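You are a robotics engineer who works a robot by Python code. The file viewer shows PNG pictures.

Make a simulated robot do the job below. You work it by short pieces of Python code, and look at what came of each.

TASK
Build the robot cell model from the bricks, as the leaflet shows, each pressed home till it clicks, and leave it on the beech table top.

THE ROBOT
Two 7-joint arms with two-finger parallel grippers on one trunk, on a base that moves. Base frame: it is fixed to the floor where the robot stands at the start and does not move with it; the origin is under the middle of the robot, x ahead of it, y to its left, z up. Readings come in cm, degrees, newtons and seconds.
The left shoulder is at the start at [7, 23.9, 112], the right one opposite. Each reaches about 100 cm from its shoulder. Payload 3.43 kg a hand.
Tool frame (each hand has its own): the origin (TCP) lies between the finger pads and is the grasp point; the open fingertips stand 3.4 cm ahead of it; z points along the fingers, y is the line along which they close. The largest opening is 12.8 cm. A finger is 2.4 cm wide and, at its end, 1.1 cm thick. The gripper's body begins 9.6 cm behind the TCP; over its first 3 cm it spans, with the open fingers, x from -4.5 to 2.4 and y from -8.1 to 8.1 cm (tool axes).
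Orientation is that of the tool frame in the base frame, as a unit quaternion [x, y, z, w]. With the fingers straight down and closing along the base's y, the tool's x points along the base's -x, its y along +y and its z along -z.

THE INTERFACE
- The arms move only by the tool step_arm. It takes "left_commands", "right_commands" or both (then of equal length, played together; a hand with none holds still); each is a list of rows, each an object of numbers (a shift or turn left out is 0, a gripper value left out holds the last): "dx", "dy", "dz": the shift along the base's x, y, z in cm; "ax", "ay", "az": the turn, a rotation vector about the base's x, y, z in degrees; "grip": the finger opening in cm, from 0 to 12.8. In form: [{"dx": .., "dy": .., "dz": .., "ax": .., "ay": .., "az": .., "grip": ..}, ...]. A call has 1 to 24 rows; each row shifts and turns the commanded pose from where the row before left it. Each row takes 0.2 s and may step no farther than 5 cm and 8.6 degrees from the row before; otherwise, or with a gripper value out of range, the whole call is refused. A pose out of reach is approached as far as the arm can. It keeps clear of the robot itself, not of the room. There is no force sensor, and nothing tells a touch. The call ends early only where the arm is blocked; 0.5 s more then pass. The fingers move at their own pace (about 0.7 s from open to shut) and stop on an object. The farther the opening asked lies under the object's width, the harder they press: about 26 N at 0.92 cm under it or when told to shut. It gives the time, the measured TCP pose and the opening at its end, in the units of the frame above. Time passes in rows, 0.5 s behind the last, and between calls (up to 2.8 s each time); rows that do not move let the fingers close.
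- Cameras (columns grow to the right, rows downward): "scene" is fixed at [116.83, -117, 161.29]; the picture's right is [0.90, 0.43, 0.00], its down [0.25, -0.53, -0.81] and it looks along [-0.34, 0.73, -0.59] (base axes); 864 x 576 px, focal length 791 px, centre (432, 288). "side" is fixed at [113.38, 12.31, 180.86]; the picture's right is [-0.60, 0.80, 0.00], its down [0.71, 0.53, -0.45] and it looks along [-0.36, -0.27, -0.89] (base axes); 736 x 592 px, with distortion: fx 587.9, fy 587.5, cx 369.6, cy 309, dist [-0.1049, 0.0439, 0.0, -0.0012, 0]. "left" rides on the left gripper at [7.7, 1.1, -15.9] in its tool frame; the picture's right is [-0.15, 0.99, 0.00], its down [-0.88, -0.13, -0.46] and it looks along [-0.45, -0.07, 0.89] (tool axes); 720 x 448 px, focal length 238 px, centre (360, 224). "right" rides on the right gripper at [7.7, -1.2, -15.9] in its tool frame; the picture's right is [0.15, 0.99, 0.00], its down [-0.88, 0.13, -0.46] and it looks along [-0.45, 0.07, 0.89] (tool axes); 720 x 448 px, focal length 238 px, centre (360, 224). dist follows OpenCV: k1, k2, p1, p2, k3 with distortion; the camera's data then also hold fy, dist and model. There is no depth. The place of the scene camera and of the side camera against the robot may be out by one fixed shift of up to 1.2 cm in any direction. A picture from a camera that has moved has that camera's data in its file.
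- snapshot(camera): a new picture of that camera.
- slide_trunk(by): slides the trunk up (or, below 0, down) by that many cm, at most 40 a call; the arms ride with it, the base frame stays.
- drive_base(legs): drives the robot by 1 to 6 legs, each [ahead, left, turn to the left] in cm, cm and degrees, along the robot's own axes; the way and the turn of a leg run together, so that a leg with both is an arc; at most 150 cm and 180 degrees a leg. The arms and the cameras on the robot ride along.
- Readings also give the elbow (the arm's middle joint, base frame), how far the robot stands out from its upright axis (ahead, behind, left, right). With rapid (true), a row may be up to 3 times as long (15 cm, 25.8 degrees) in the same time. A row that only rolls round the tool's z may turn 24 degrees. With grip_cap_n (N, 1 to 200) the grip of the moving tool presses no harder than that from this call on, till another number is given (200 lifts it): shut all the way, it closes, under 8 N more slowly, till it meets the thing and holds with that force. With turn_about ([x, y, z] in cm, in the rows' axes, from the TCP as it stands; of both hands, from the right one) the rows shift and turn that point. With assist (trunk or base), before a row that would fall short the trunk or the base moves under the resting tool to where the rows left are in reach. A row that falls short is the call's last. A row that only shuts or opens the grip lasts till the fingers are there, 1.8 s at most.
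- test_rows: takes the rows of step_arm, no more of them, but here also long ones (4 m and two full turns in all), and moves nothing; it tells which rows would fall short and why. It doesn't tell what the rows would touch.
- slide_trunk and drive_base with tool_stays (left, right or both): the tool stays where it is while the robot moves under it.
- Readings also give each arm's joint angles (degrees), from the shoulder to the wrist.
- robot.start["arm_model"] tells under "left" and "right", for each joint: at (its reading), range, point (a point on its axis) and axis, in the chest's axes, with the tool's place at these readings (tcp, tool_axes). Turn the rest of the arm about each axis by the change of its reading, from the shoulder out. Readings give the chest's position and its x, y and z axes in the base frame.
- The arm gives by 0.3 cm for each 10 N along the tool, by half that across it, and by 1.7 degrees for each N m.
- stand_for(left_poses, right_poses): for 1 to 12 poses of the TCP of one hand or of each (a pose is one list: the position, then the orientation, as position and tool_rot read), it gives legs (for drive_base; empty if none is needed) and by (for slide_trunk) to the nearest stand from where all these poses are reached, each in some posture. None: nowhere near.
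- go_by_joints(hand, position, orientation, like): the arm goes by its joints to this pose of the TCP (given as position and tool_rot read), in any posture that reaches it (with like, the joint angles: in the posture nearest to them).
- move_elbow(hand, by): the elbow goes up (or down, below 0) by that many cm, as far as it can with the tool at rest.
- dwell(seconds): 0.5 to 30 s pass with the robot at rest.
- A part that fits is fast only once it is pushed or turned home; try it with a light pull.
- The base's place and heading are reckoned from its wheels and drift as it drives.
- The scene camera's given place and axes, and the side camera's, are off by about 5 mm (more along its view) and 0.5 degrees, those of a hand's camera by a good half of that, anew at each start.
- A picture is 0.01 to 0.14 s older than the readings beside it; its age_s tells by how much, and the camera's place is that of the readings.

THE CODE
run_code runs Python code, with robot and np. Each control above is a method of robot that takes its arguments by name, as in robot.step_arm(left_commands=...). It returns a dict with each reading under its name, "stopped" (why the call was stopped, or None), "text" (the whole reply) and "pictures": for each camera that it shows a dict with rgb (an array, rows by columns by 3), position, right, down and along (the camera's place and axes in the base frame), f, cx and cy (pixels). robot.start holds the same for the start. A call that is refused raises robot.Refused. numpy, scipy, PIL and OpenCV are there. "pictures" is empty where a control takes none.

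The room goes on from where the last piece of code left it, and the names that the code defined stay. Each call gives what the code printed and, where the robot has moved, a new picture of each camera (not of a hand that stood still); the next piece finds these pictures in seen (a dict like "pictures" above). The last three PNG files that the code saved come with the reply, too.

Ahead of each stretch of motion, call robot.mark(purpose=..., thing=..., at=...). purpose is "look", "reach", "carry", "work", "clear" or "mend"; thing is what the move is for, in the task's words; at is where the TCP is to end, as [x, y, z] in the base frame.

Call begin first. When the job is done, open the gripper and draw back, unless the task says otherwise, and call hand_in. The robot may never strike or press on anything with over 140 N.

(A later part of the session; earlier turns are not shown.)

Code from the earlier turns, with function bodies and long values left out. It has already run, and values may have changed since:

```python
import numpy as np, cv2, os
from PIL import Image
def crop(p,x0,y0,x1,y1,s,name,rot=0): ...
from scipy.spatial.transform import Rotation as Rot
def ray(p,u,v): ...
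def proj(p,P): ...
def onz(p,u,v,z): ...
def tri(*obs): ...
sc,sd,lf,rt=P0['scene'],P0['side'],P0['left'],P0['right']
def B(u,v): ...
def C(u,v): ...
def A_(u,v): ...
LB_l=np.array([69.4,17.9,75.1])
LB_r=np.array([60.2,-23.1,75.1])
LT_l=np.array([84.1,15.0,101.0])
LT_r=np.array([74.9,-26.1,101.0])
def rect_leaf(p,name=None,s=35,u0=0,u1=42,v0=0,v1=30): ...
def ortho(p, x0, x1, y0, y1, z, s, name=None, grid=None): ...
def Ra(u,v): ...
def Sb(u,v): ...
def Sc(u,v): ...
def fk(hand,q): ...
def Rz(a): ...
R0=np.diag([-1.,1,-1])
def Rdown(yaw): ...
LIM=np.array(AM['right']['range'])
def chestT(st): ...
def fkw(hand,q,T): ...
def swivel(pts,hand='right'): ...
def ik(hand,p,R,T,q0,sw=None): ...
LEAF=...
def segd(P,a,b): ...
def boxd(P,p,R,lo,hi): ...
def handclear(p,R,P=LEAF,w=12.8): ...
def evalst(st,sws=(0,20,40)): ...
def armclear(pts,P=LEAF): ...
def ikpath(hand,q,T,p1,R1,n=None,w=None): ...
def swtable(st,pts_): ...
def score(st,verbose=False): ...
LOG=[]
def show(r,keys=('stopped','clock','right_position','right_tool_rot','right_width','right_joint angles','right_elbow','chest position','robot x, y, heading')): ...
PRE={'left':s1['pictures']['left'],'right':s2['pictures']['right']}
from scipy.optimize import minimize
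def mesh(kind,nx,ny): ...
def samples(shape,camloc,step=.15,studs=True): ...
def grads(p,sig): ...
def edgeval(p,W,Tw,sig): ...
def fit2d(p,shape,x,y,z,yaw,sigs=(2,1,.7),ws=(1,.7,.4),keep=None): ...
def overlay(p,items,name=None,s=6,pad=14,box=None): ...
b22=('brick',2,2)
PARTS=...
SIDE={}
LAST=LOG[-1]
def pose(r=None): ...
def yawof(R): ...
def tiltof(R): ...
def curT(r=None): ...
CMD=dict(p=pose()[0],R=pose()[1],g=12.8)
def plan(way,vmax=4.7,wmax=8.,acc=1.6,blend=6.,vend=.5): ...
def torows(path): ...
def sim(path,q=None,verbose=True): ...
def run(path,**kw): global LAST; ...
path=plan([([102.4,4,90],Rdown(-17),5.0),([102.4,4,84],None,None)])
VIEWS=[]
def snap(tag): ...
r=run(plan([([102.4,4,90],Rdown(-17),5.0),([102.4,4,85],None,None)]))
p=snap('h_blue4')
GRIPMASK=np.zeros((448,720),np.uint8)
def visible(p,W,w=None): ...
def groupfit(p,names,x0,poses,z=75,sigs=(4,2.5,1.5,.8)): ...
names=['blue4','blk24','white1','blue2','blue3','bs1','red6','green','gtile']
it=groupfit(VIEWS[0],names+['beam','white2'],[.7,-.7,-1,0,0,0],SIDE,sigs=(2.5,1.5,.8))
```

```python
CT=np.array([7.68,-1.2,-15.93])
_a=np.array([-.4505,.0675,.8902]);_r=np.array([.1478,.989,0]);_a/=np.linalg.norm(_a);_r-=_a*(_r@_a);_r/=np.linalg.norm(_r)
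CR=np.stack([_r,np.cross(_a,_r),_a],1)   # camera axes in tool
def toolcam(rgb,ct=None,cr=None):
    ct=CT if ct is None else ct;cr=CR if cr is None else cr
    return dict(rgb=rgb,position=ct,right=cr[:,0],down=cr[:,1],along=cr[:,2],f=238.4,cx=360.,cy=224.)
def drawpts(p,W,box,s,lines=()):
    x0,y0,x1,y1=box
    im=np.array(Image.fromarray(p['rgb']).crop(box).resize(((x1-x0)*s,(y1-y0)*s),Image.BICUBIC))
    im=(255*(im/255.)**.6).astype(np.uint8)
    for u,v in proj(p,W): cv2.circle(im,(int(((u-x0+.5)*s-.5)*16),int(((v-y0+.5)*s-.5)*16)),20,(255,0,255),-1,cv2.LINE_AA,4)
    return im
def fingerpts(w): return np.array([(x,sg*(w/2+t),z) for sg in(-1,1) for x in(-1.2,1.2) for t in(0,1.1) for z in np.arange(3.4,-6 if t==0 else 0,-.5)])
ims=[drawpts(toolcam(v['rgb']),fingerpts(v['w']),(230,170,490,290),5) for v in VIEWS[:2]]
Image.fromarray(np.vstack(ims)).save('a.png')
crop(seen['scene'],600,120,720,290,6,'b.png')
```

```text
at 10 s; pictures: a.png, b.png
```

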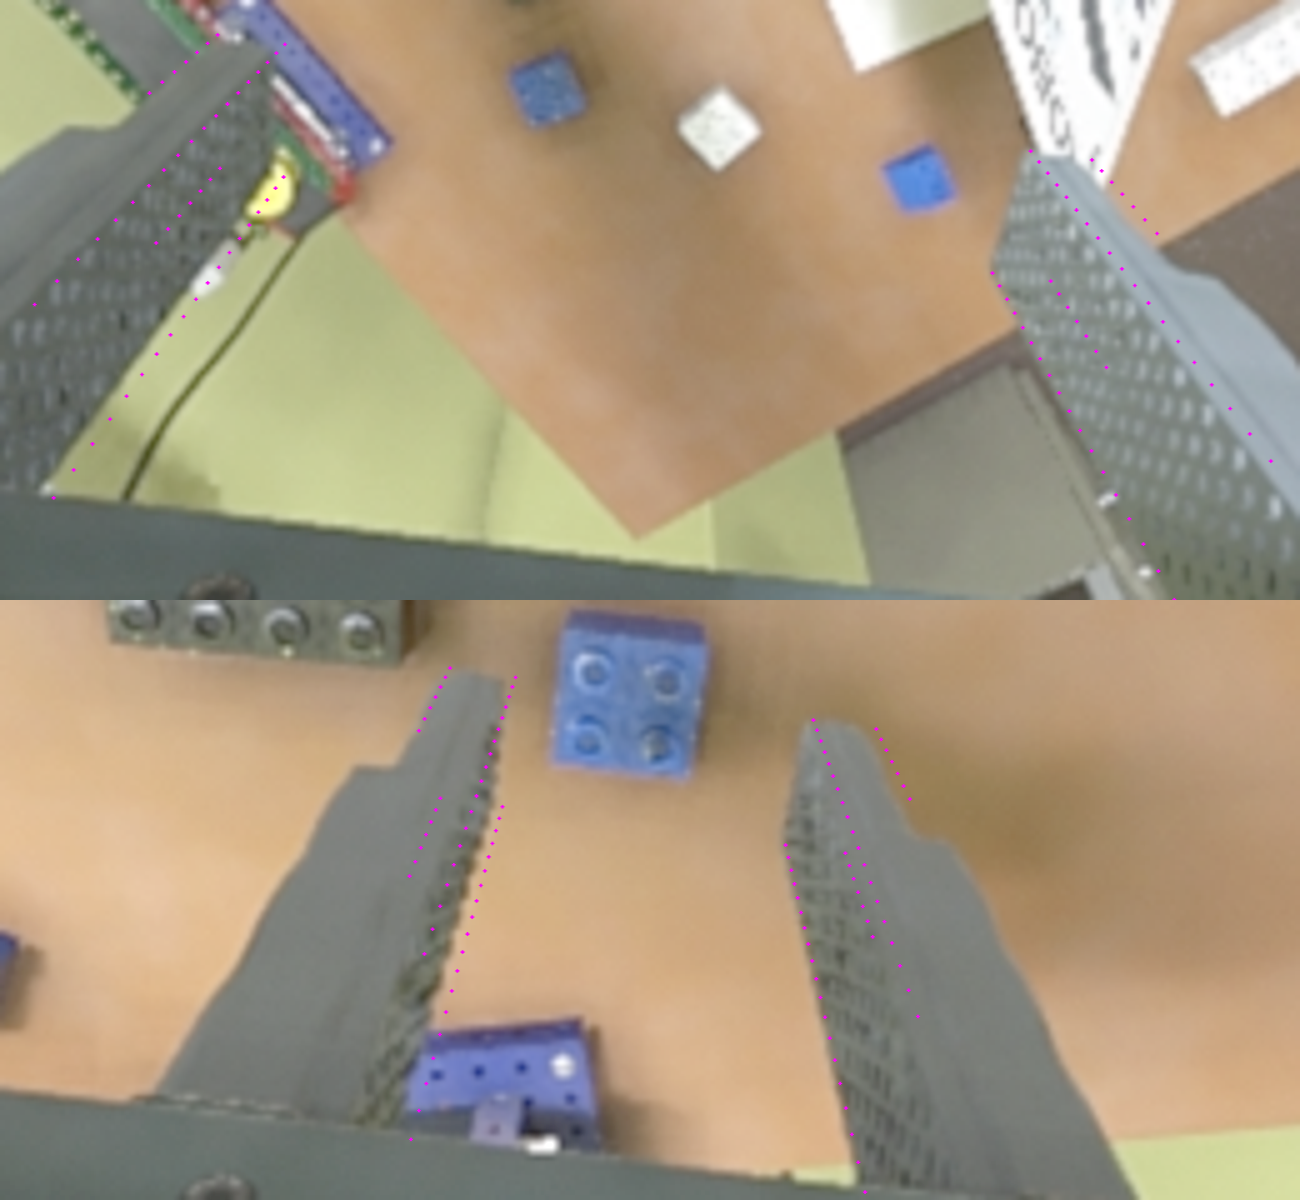

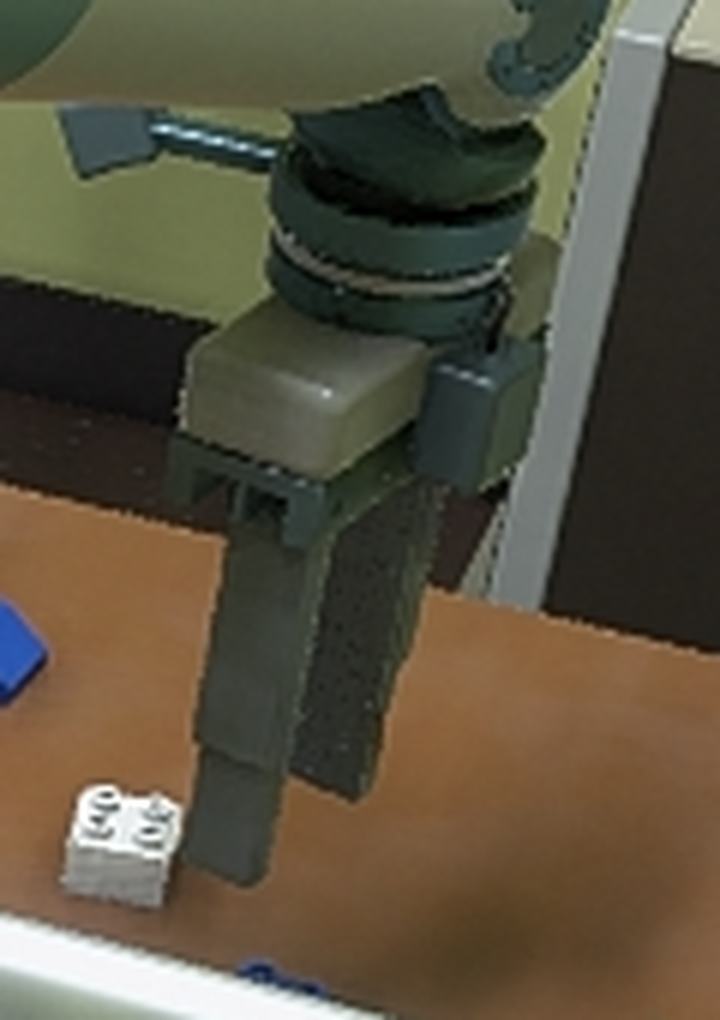

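```python
OFF=np.array([.72,-.9,-.9]); ZT=74.05
LEAF=LEAF+OFF; LB_l=LB_l+OFF;LB_r=LB_r+OFF;LT_l=LT_l+OFF;LT_r=LT_r+OFF
CAL=dict(t=np.array([0,.13,.08]),r=np.zeros(3))  # correction of the camera in tool axes
def fixcam(p):
    if 'raw' not in p: p['raw']=(np.array(p['position'],float),np.stack([p['right'],p['down'],p['along']],1))
    c,A=p['raw'];U,_,Vt=np.linalg.svd(A);A=U@Vt
    R=A@CR.T;t=c-R@CT;p['t']=t;p['R']=R
    A2=R@Rot.from_rotvec(CAL['r']).as_matrix()@CR
    p['position']=t+R@(CT+CAL['t']);p['right'],p['down'],p['along']=A2.T
    return p
from scipy.spatial import ConvexHull
def mkmask(p):
    m=GRIPMASK.copy();w=p['w']
    for sg in(-1,1):
        for z0,z1,th in((3.4,-.2,1.1),(0,-9.5,2.1)):
            W=np.array([(x,sg*(w/2+t),z) for x in(-1.25,1.25) for t in(0,th) for z in(z0,z1)])@p['R'].T+p['t']
            uv=proj(p,W);cv2.fillPoly(m,[np.round(uv[ConvexHull(uv).vertices]).astype(np.int32)],1)
    p['mask']=cv2.dilate(m,np.ones((5,5),np.uint8))
def snap(tag):
    p=robot.snapshot(camera='right')['pictures']['right'];t,R=pose()
    p['tp']=t;p['tR']=R;p['tag']=tag;p['w']=LAST['right_width'];p['cmd']=(CMD['p'].copy(),CMD['R'].copy());fixcam(p);mkmask(p);VIEWS.append(p)
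    print(tag,'tool by cam - cmd',p['t']-CMD['p'],'- read',p['t']-t,'yaw',round(yawof(p['R']),2),'tilt',tiltof(p['R']));return p
for v in VIEWS: fixcam(v);mkmask(v)
POS={n:v+[OFF[0],OFF[1],0] for n,v in SIDE.items()}
def locate(p,n,name=None,z=None):
    z=ZT if z is None else z
    v,s=fit2d(p,PARTS[n][0],*POS[n][:2],z,POS[n][2],sigs=(2,1.2,.7),keep=lambda W:visible(p,W))
    print(n,'at',v,'moved',v-POS[n],'score',round(s,1));POS[n]=v
    return overlay(p,[(PARTS[n][0],np.array([v[0],v[1],z]),Rz(v[2]))],name,s=5,pad=16)
p=VIEWS[1];print(p['t'],yawof(p['R']),tiltof(p['R']))
im=locate(p,'blue4')
v=POS['blue4'];tgt=np.array([v[0],v[1],ZT+.65+3.4])
r=run(plan([(np.r_[tgt[:2],82],Rdown(v[2]),None),(tgt,None,None)],vmax=2.5))
p1=snap('pre_blue4');im1=locate(p1,'blue4')
def side_by_side(ims,name):
    h=max(i.shape[0] for i in ims);Image.fromarray(np.hstack([np.pad(i,((0,h-i.shape[0]),(0,4),(0,0))) for i in ims])).save(name)
side_by_side([im,im1],'a.png')
```

```text
[102.36   3.98  85.19] -16.98525190037882 [-0.1   0.41]
blue4 at [103.3    3.3  -15.38] moved [0.15 0.18 1.54] score 8.3
t11.4 pos [103.15   3.27  78.2 ] err [-0.15 -0.03  0.1 ] yaw -15.29 tilt [0.13 0.1 ] w 5.11 q [  50   46  -66   53 -108   69 -116] sw -4 chest 134.79
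pre_blue4 tool by cam - cmd [-0.09 -0.03  0.2 ] - read [0.07 0.   0.1 ] yaw -15.39 tilt [0.17 0.07]
blue4 at [103.23   3.3  -15.1 ] moved [-0.07 -0.01  0.28] score 8.1
at 11 s; pictures: scene, right, side, a.png
```

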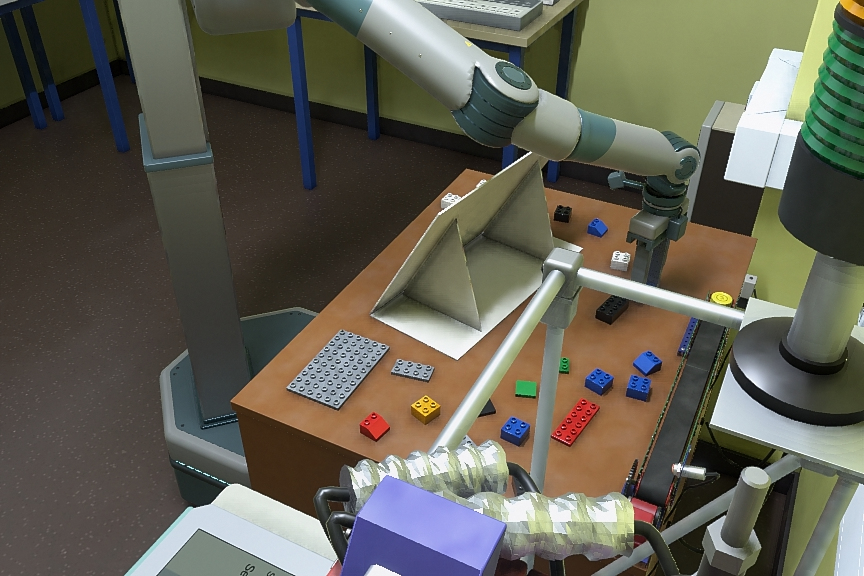

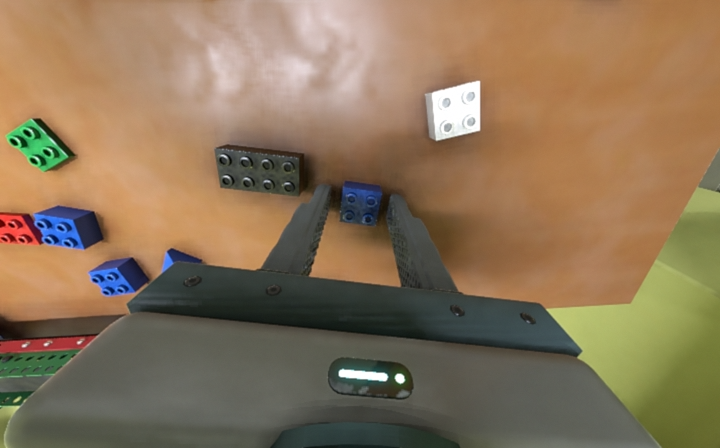

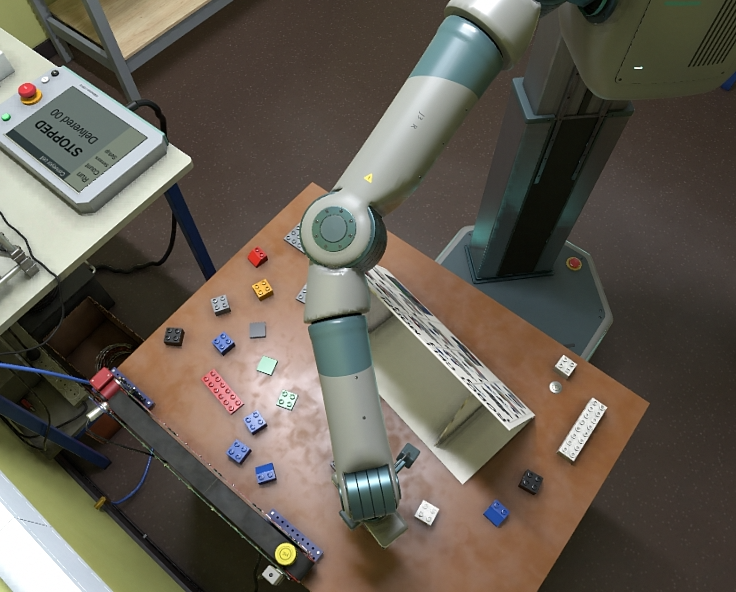

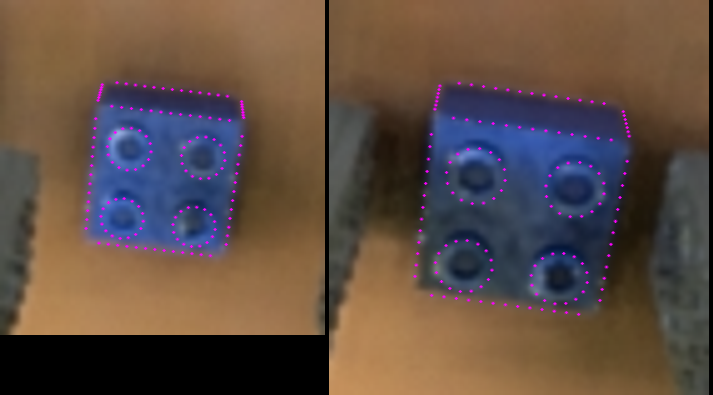

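```python
def grip(g,**kw):
    global LAST
    r=robot.step_arm(right_commands=[dict(grip=float(g))],**kw);LAST=r;CMD['g']=g;LOG.append({a:b for a,b in r.items() if a!='pictures'})
    print(f"t{r['clock']} grip -> {r['right_width']} pos err {pose()[0]-CMD['p']}",r['stopped']);return r
H,HP=1.92,.64
# name: (col, row, bottom height over the table, yaw of the part against the base plate's mesh)
def slot(c,r,zb):
    b=POS['base'];return np.array([b[0],b[1],ZT+zb])+Rz(b[2])@[(4.5-c)*1.6,(2.5-r)*1.6,0]
grip(2.0)
p2=snap('held_blue4');im=locate(p2,'blue4','a.png')
t=slot(4.5,4.5,HP);print(t)
hov=t+[0,0,4.05+3]
path=plan([(np.r_[CMD['p'][:2],88],CMD['R'],None),([97,-30,89],None,None),([80,-42,89],None,None),(hov+[0,0,4],Rdown(POS['base'][2]-90),None),(hov,None,None)])
sim(path)
robot.mark(purpose='carry',thing='blue 2x2 brick',at=list(t+[0,0,4.1]))
r=run(path)
p3=snap('hov_blue4')
v,s=fit2d(p3,PARTS['base'][0],*POS['base'][:2],ZT,POS['base'][2],sigs=(2,1.2,.7),ws=(1,.7,1),keep=lambda W:visible(p3,W));print(v,s)
overlay(p3,[(PARTS['base'][0],np.r_[v[:2],ZT],Rz(v[2]))],'a.png',s=5);
rect_leaf(p3,'b.png',s=30);
```

```text
t12.0 grip -> 3.04 pos err [-0.09 -0.    0.17] None
held_blue4 tool by cam - cmd [-0.15 -0.01  0.2 ] - read [-0.06 -0.01  0.03] yaw -15.37 tilt [0.23 0.07]
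blue4 at [103.17   3.26 -15.13] moved [-0.06 -0.04 -0.03] score 7.1
[ 66.94 -37.93  74.69]
rows 20 clear {'up': 9.2, 'fore': 9.6, 'fing': 9.7, 'body': 4.4, 'cam': 8.5, 'fl': 8.2} margin 9 j 5 end q [  38.  100. -119.  119. -155.   23.  -72.] swivel 77 err 0.0
t17.2 pos [ 66.88 -37.84  82.06] err [-0.06  0.09  0.32] yaw -1.15 tilt [0.12 0.11] w 3.04 q [  43  101 -123  120 -154   24  -74] sw 76 chest 135.11
hov_blue4 tool by cam - cmd [-0.22 -0.04  0.41] - read [-0.17 -0.13  0.09] yaw -1.24 tilt [0.15 0.09]
[ 63.53 -37.95  88.17] 6.235285959935463
at 17 s; pictures: scene, right, side, a.png, b.png
```

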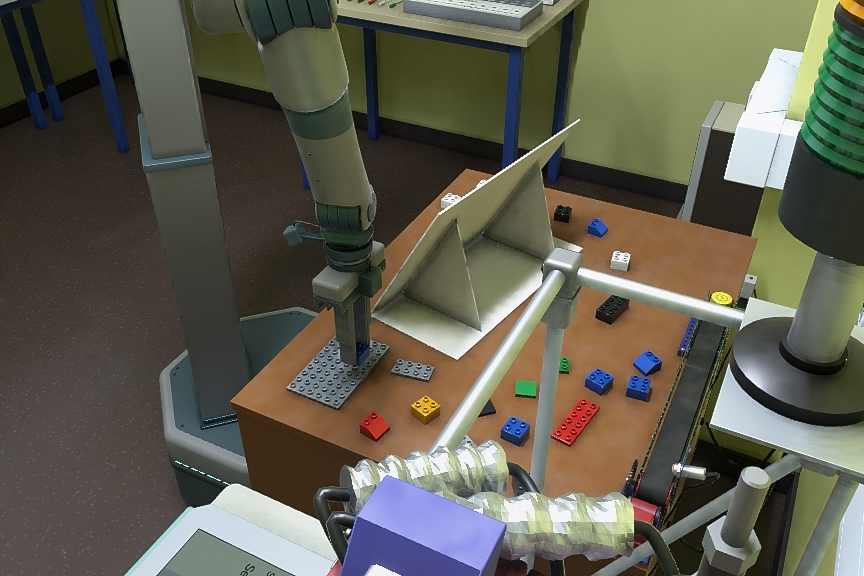

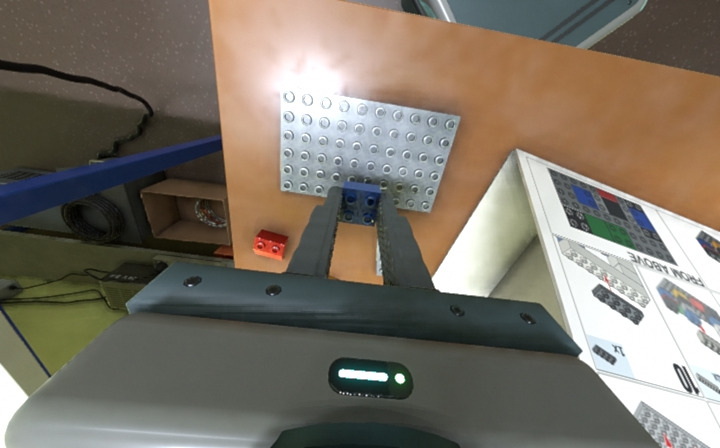

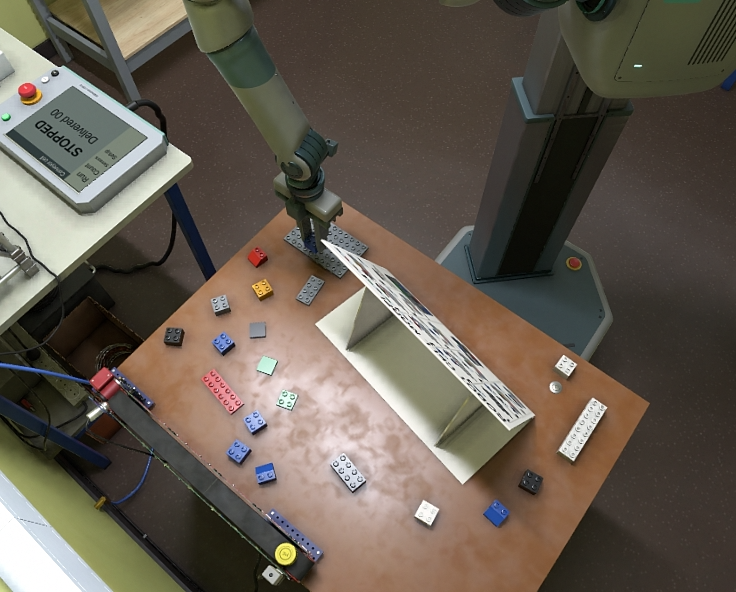

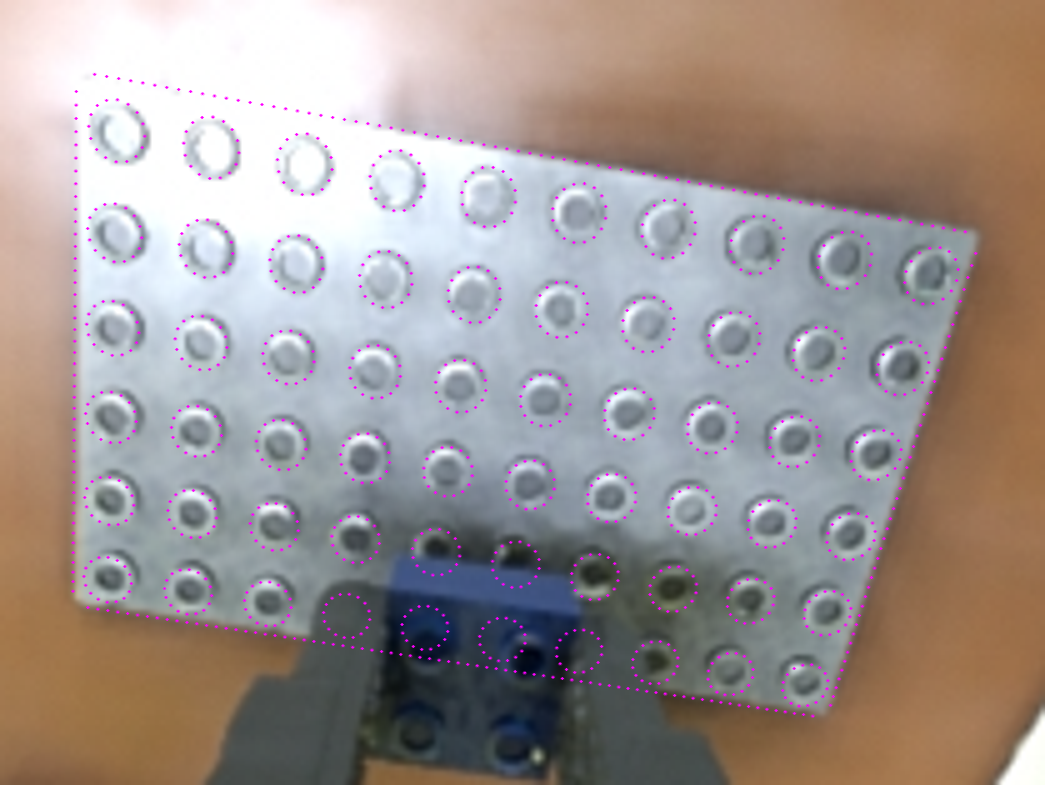

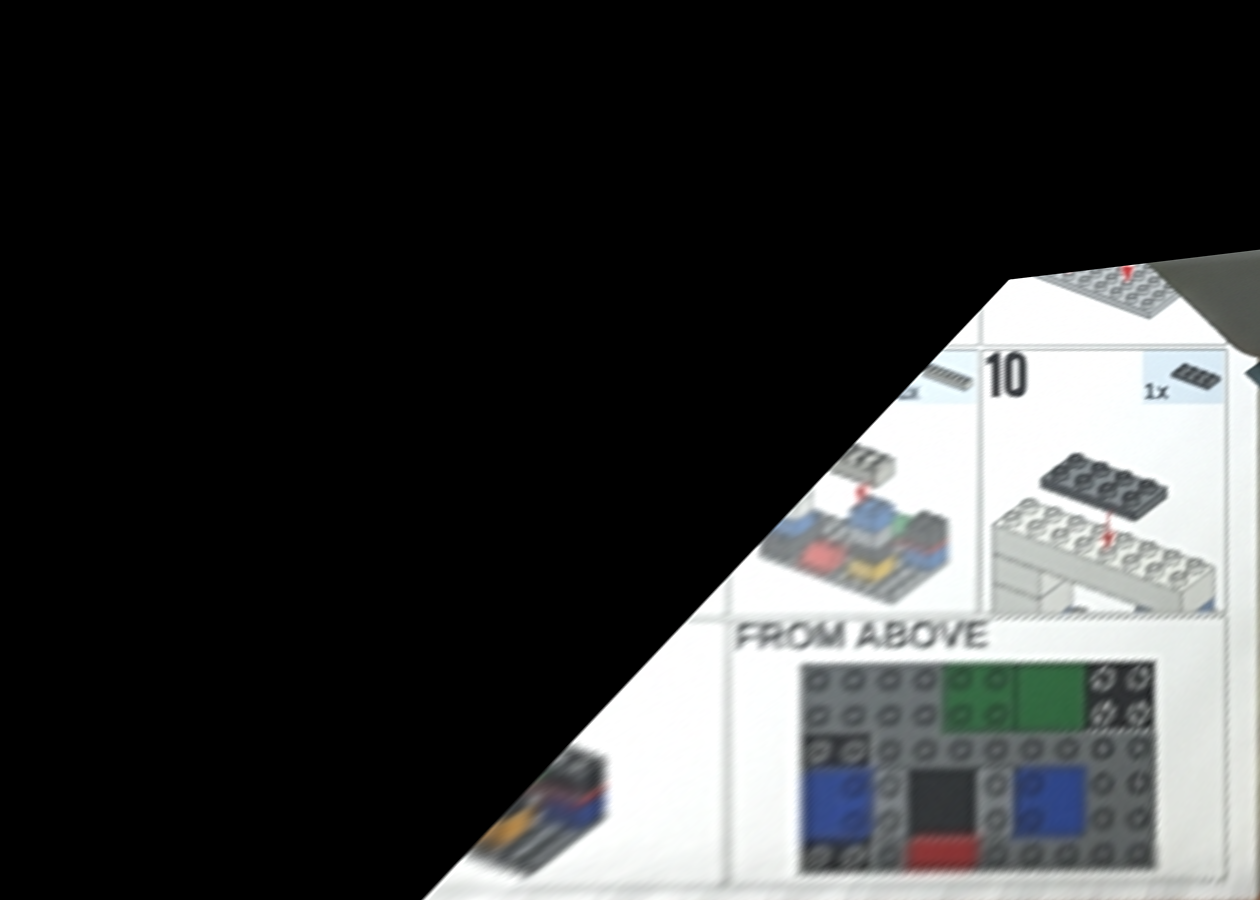

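```python
def fitn(p,Pm,Tm,w,t0,R0_,free,sigs=(1.2,.7),sc_=.1):
    """free: indexes of (tx,ty,tz,rx,ry,rz) in the frame of p"""
    v=np.zeros(len(free))
    def tr(u):
        a=np.zeros(6);a[list(free)]=u;R=Rot.from_rotvec(a[3:]*sc_).as_matrix()@R0_;return t0+a[:3],R
    for sig in sigs:
        def f(u):
            t,R=tr(u);return -(w*edgeval(p,Pm@R.T+t,Tm@R.T,sig)**.7).sum()/w.sum()
        for _ in range(2): v=minimize(f,v,method='Nelder-Mead',options=dict(initial_simplex=np.vstack([v,v+np.eye(len(v))*.06*sig]),xatol=1e-3,fatol=1e-5,maxfev=3000)).x
    return (*tr(v),-f(v))
def circ(cs,r,n=16):
    a=np.arange(n)*2*np.pi/n
    return (cs[:,None]+np.stack([r*np.cos(a),r*np.sin(a),0*a],1)).reshape(-1,3),np.tile(np.stack([-np.sin(a),np.cos(a),0*a],1),(len(cs),1))
p=p3;st=mesh(*PARTS['base'][0])[3];t0=np.r_[63.53,-37.95,ZT];Rb=Rz(88.17)
ok=visible(p,st@Rb.T+t0)&~((np.abs(st[:,0])<3)&(st[:,1]<-2))
for r_ in(.2,.24,.28,.32,.36,.4,.44,.48,.52):
    Pm,Tm=circ(st[ok]+[0,0,.36],r_);print(r_,round(edgeval(p,Pm@Rb.T+t0,Tm@Rb.T,.6).mean(),1),end='; ')
print()
for rr in((.28,),(.47,),(.28,.47)):
    A=[circ(st[ok]+[0,0,.36],r_) for r_ in rr];Pm=np.vstack([a[0] for a in A]);Tm=np.vstack([a[1] for a in A])
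    for free in((0,1,5),(0,1,2,5),(0,1,2,3,4,5)):
        t,R,s=fitn(p,Pm,Tm,np.ones(len(Pm)),t0,Rb,free,sigs=(.7,));print(rr,len(free),t,Rot.from_matrix(R).as_euler('ZYX',degrees=True),round(s,2))
Pm,Tm,K=samples(PARTS['base'][0],Rb.T@(p['position']-t0),studs=False);W=Pm@Rb.T+t0;m=visible(p,W)&~((np.abs(Pm[:,0])<3)&(Pm[:,1]<-2))
for free in((0,1,5),(0,1,2,5)):
    t,R,s=fitn(p,Pm[m],Tm[m],np.ones(m.sum()),t0,Rb,free,sigs=(.7,));print('outline',t,Rot.from_matrix(R).as_euler('ZYX',degrees=True),round(s,2))
# held brick
ims=[]
for q_ in(p1,p2,p3):
    tb=p2['R'].T@(np.r_[POS['blue4'][:2],ZT]-p2['t']);Rh=p2['R'].T@Rz(POS['blue4'][2])
    t=q_['t']+q_['R']@tb;R=q_['R']@Rh
    Pm=samples(b22,R.T@(q_['position']-t),.3)[0]
    ims.append(drawpts(q_,Pm@R.T+t,(330,170,392,235),7))
print(tb,Rot.from_matrix(R0@Rh).as_euler('ZYX',degrees=True));side_by_side(ims,'a.png')
```

```text
0.2 17.8; 0.24 23.6; 0.28 25.0; 0.32 20.7; 0.36 13.1; 0.4 9.6; 0.44 12.2; 0.48 13.7; 0.52 12.0; 
(0.28,) 3 [ 63.54 -37.95  74.05] [88.31  0.    0.  ] 8.79
(0.28,) 4 [ 63.53 -37.95  74.06] [88.31  0.    0.  ] 8.79
(0.28,) 6 [ 63.5  -37.96  74.1 ] [88.52 -0.58  2.3 ] 8.96
(0.47,) 3 [ 63.53 -37.95  74.05] [88.16  0.    0.  ] 5.49
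(0.47,) 4 [ 63.62 -37.97  73.67] [88.01  0.    0.  ] 5.84
(0.47,) 6 [ 63.63 -37.96  73.71] [87.92  0.58 -1.37] 5.88
(0.28, 0.47) 3 [ 63.53 -37.95  74.05] [88.21  0.    0.  ] 7.13
(0.28, 0.47) 4 [ 63.54 -37.94  73.99] [88.2  0.   0. ] 7.17
(0.28, 0.47) 6 [ 63.55 -37.94  73.96] [88.26 -0.46 -0.38] 7.18
outline [ 63.52 -37.94  74.05] [88.2  0.   0. ] 9.32
outline [ 63.53 -37.93  73.91] [88.37  0.    0.  ] 9.81
[-0.05 -0.02  4.25] [ 0.24 -0.2   0.13]
at 17 s; pictures: a.png
```

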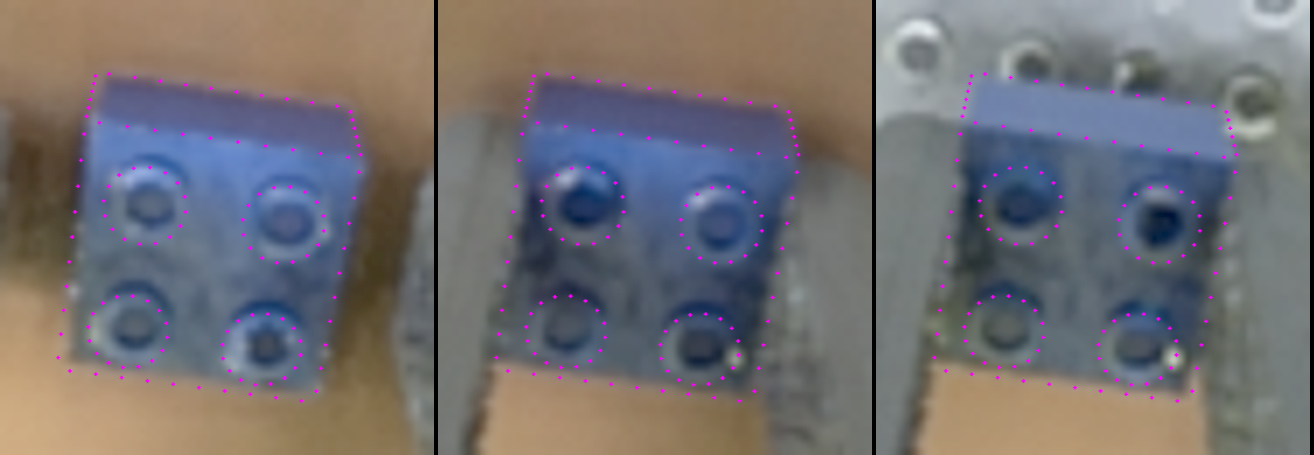

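```python
POS['base']=np.array([63.53,-37.95,88.25])
HELD={}
def setheld(p,n):
    HELD.clear();HELD.update(n=n,t=p['R'].T@(np.r_[POS[n][:2],ZT]-p['t']),R=p['R'].T@Rz(POS[n][2]))
    print('held',HELD['t'],'yaw in hand',round(heldyaw(),2))
def heldyaw(): M=R0@HELD['R'];return np.degrees(np.arctan2(M[1,0],M[0,0]))
setheld(p2,'blue4')
DONE=[]  # placed parts: (name,shape,local t,local yaw)
def occluders(p,extra=True):
    b=POS['base'];Rb=Rz(b[2]);tb=np.r_[b[:2],ZT];L=[(n,sh,tb+Rb@t,Rb@Rz(a)) for n,sh,t,a in DONE]
    if HELD and extra: L.append(('held',PARTS[HELD['n']][0],p['t']+p['R']@HELD['t'],p['R']@HELD['R']))
    return L
def hidden(p,W,L,skip=None,m=.1):
    hid=np.zeros(len(W),bool)
    for n,sh,t,R in L:
        if n==skip: continue
        V=mesh(*sh)[0];lo=V.min(0)-[m,m,-.02];hi=V.max(0)+[m,m,0 if sh[0]=='tile' else .05]
        o=R.T@(p['position']-t);d=(W-t)@R-o
        with np.errstate(divide='ignore',invalid='ignore'): t1=(lo-o)/d;t2=(hi-o)/d
        tn=np.minimum(t1,t2).max(1);tf=np.maximum(t1,t2).min(1);hid|=(tn<tf)&(tn<.995)
    return hid
def basefit(p,free=(0,1,5),update=True,sigs=(1.3,.7),parts=True):
    b=POS['base'];Rb=Rz(b[2]);tb=np.r_[b[:2],ZT];L=occluders(p);Ps=[];Ts=[];ws=[]
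    for n,sh,t,a in [('base',PARTS['base'][0],np.zeros(3),0)]+(DONE if parts else []):
        Rl=Rz(a);Pm,Tm,K=samples(sh,(Rb@Rl).T@(p['position']-tb-Rb@t),studs=False);st=mesh(*sh)[3];w=np.ones(len(Pm))*.7
        if len(st):
            c,ct=circ(st+[0,0,.36],.28);Pm=np.vstack([Pm,c]);Tm=np.vstack([Tm,ct]);w=np.r_[w,np.ones(len(c))]
        Pm=Pm@Rl.T+t;Tm=Tm@Rl.T;W=Pm@Rb.T+tb;m=visible(p,W)&~hidden(p,W,L,n)
        Ps.append(Pm[m]);Ts.append(Tm[m]);ws.append(w[m])
    Pm,Tm,w=np.vstack(Ps),np.vstack(Ts),np.concatenate(ws)
    t,R,s=fitn(p,Pm,Tm,w,tb,Rb,free,sigs=sigs);yaw=np.degrees(np.arctan2(R[1,0],R[0,0]))
    print('base',t,round(yaw,2),'moved',t[:2]-b[:2],round(yaw-b[2],2),'score',round(s,2),'n',len(Pm))
    if update: POS['base']=np.r_[t[:2],yaw]
    p['basepts']=Pm@R.T+t
    return t,R
def viewfit(p,name='a.png',s=4):
    W=p['basepts']
    if HELD:
        t=p['t']+p['R']@HELD['t'];R=p['R']@HELD['R'];W=np.vstack([W,samples(PARTS[HELD['n']][0],R.T@(p['position']-t),.25)[0]@R.T+t])
    uv=proj(p,W);x0,y0=np.floor(uv.min(0)-8).astype(int);x1,y1=np.ceil(uv.max(0)+8).astype(int)
    im=np.array(Image.fromarray(p['rgb']).crop((x0,y0,x1,y1)).resize(((x1-x0)*s,(y1-y0)*s),Image.BICUBIC))
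    for u,v in uv: cv2.circle(im,(int(((u-x0+.5)*s-.5)*16),int(((v-y0+.5)*s-.5)*16)),10,(255,0,255),-1,cv2.LINE_AA,4)
    Image.fromarray(im).save(name)
def aim(p,c,r,zb,up,level=True):
    """commanded pose that puts the held part 'up' above its seat"""
    tgt=slot(c,r,zb);yaw=yawof(p['R'])+heldyaw();dy=(POS['base'][2]-yaw+45)%90-45
    Rd=Rdown(yawof(p['R'])+dy) if level else Rz(dy)@p['R']
    td=tgt+[0,0,up]-Rd@HELD['t'];now=p['t']+p['R']@HELD['t']
    print('part - seat',now-tgt,'yaw off',round(-dy,2))
    return p['cmd'][0]+td-p['t'],Rd@p['R'].T@p['cmd'][1]
basefit(p3)
a,R=aim(p3,4.5,4.5,HP,.6)
r=run(plan([(a,R,None)],vmax=1.5))
p4=snap('low_blue4');basefit(p4,free=(0,1,2,5),update=False);basefit(p4);aim(p4,4.5,4.5,HP,0);viewfit(p4)
```

```text
held [-0.05 -0.02  4.25] yaw in hand 0.24
base [ 63.53 -37.95  74.05] 88.24 moved [-0.  0.] -0.01 score 8.98 n 1114
part - seat [0.02 0.05 3.21] yaw off 0.77
t18.2 pos [ 66.76 -38.    79.44] err [-0.14 -0.01  0.31] yaw -1.72 tilt [ 0.11 -0.  ] w 3.04 q [  46   97 -128  116 -160   23  -67] sw 80 chest 135.11
low_blue4 tool by cam - cmd [-0.25 -0.05  0.44] - read [-0.1  -0.03  0.14] yaw -1.69 tilt [0.16 0.12]
base [ 63.5  -37.89  74.07] 88.34 moved [-0.03  0.06] 0.1 score 9.82 n 1048
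base [ 63.5  -37.89  74.05] 88.34 moved [-0.03  0.06] 0.1 score 9.81 n 1048
part - seat [-0.01 -0.07  0.64] yaw off 0.22
at 18 s; pictures: scene, right, side, a.png
```

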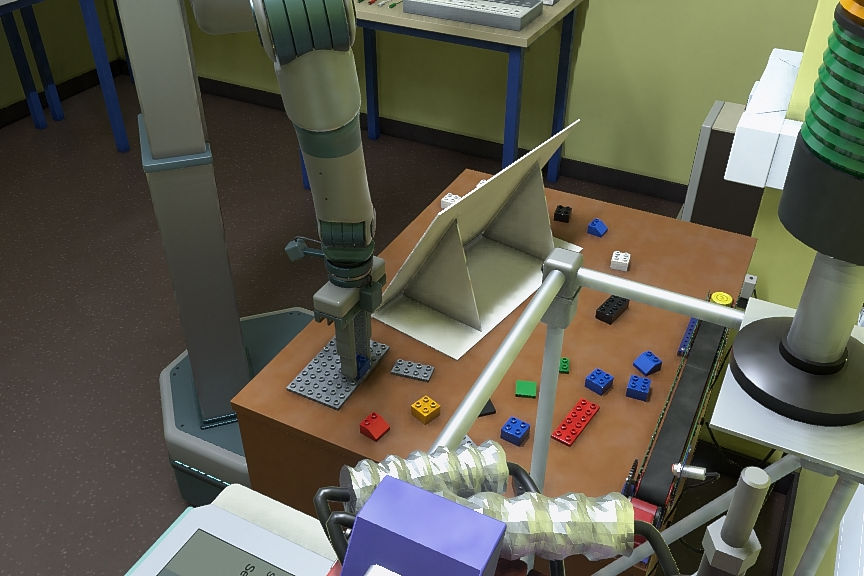

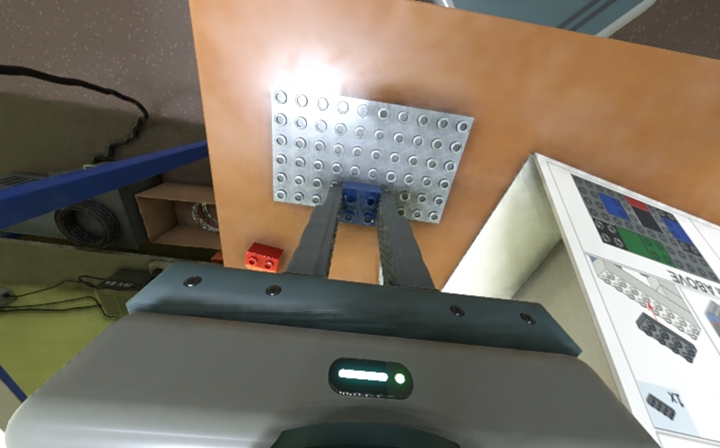

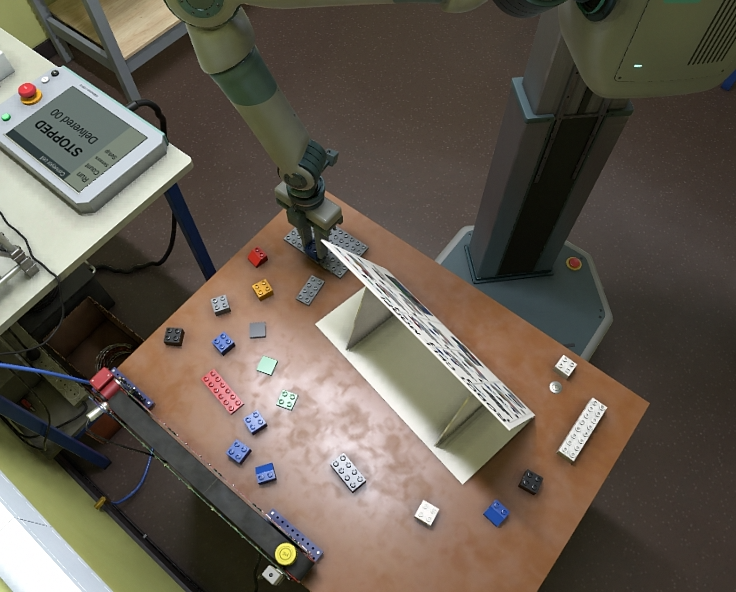

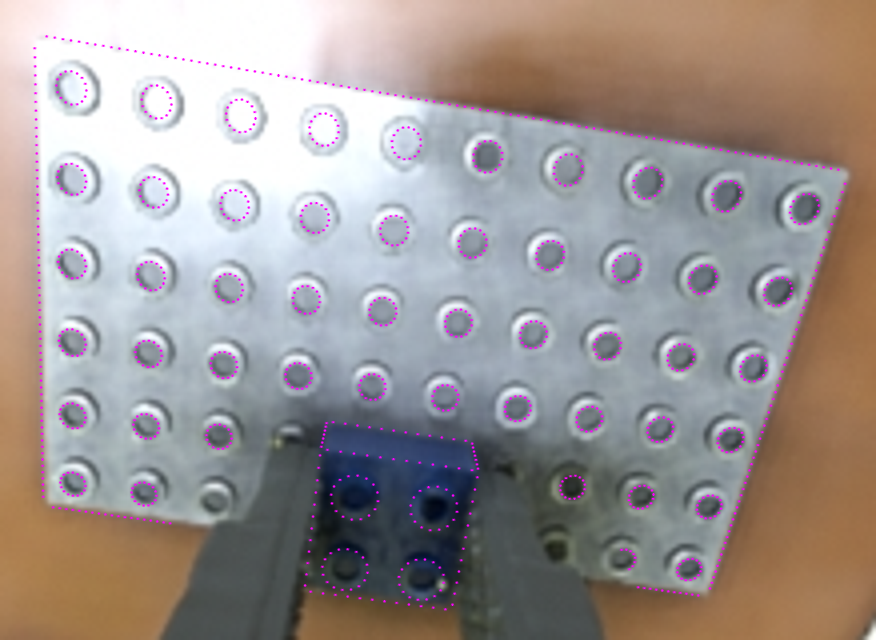

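```python
def press(p,c,r,zb,over=.9,step=.4):
    a,R=aim(p,c,r,zb,0);z0=CMD['p'][2];n=max(2,int(np.ceil((z0-(a[2]-over))/step)))
    path=[(np.r_[a[:2],z],R,CMD['g']) for z in np.linspace(z0,a[2]-over,n+1)[1:]]
    run(path+[path[-1]]);return a
robot.mark(purpose='work',thing='blue 2x2 brick',at=list(slot(4.5,4.5,HP)+[0,0,4.1]))
seat=press(p4,4.5,4.5,HP)
p5=snap('press_blue4');basefit(p5,free=(0,1,2,5),update=False);basefit(p5);aim(p5,4.5,4.5,HP,0);viewfit(p5)
crop(seen['scene'] if False else robot.snapshot(camera='scene')['pictures']['scene'],320,330,400,400,8,'b.png')
```

```text
part - seat [-0.01 -0.07  0.64] yaw off 0.22
t19.4 pos [ 66.61 -38.    78.78] err [-0.29 -0.08  1.18] yaw -2.06 tilt [-0.69  0.13] w 3.05 q [  47   97 -130  116 -163   23  -64] sw 80 chest 134.39
press_blue4 tool by cam - cmd [-0.24 -0.16  1.18] - read [ 0.05 -0.07 -0.01] yaw -2.23 tilt [-0.64  0.16]
base [ 63.6  -37.99  73.9 ] 88.28 moved [ 0.1 -0.1] -0.05 score 10.6 n 1053
base [ 63.57 -38.    74.05] 88.32 moved [ 0.07 -0.11] -0.02 score 9.94 n 1053
part - seat [-0.02 -0.01 -0.17] yaw off -0.3
at 19 s; pictures: scene, right, side, a.png, b.png
```

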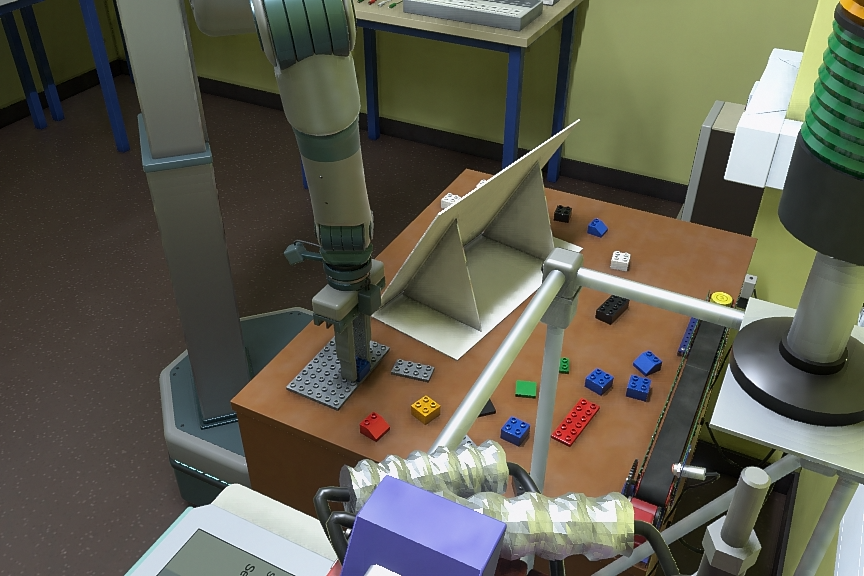

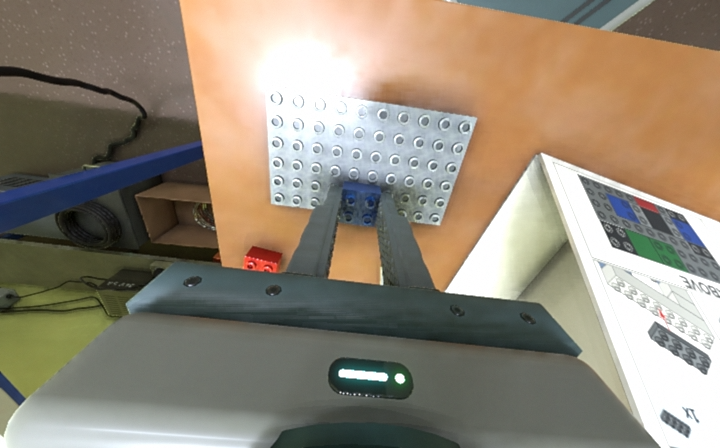

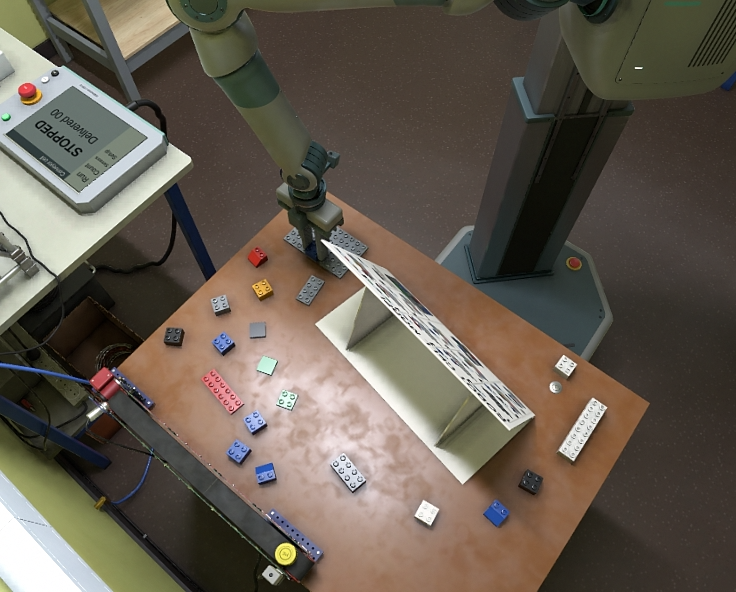

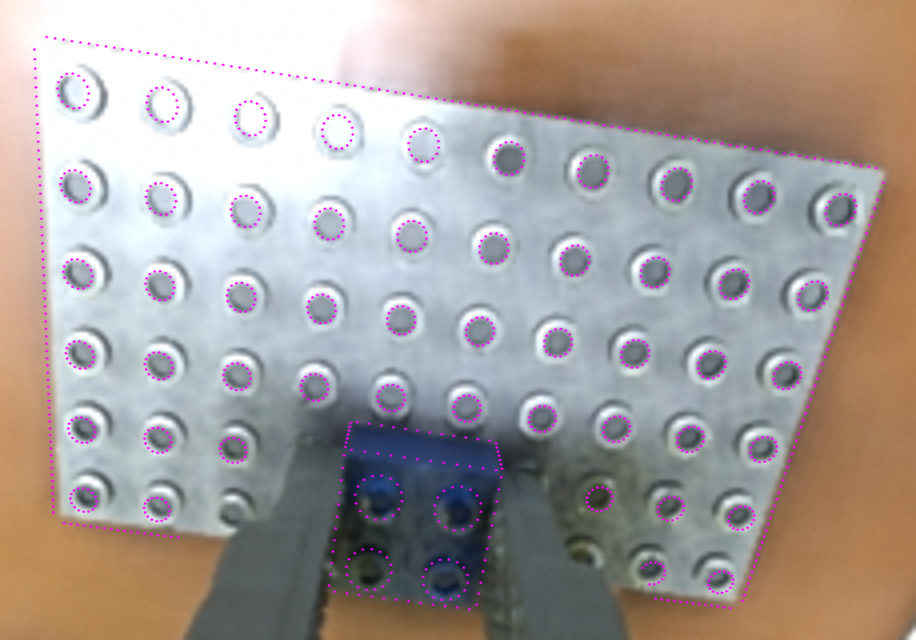

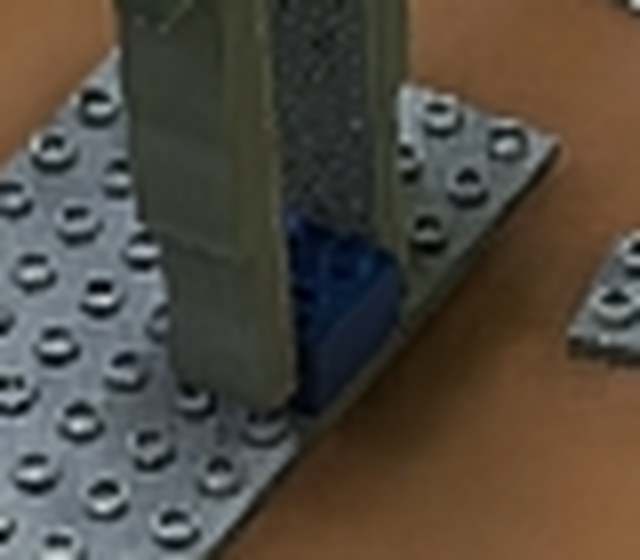

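```python
def rel(p,c,r,zb):
    """held part against its seat, with the model's height free"""
    t,R=basefit(p,free=(0,1,2,5),update=False)
    d=p['t']+p['R']@HELD['t']-(t+R@[(4.5-c)*1.6,(2.5-r)*1.6,zb]);print('   model z',round(t[2]-ZT,2),' part against seat',d);return d,t
a=seat+[0,0,.4]
run([(seat+[0,0,-.2],CMD['R'],CMD['g']),(a,CMD['R'],CMD['g'])])
p6=snap('pull_blue4');rel(p6,4.5,4.5,HP);basefit(p6,free=(0,1,2,3,4,5),update=False);viewfit(p6)
crop(robot.snapshot(camera='scene')['pictures']['scene'],280,320,400,415,6,'b.png')
```

```text
t20.4 pos [ 66.6  -37.94  79.06] err [-0.3  -0.02  0.16] yaw -2.18 tilt [-0.23  0.  ] w 3.06 q [  54   97 -136  116 -161   24  -67] sw 79 chest 134.94
pull_blue4 tool by cam - cmd [-0.36 -0.07  0.24] - read [-0.07 -0.05  0.08] yaw -2.18 tilt [-0.27 -0.06]
base [ 63.45 -37.87  74.27] 88.23 moved [-0.12  0.13] -0.08 score 10.54 n 1045
   model z 0.22  part against seat [-0.05 -0.03 -0.03]
base [ 63.4  -37.89  74.3 ] 88.43 moved [-0.17  0.11] 0.12 score 11.23 n 1045
at 20 s; pictures: scene, right, side, a.png, b.png
```

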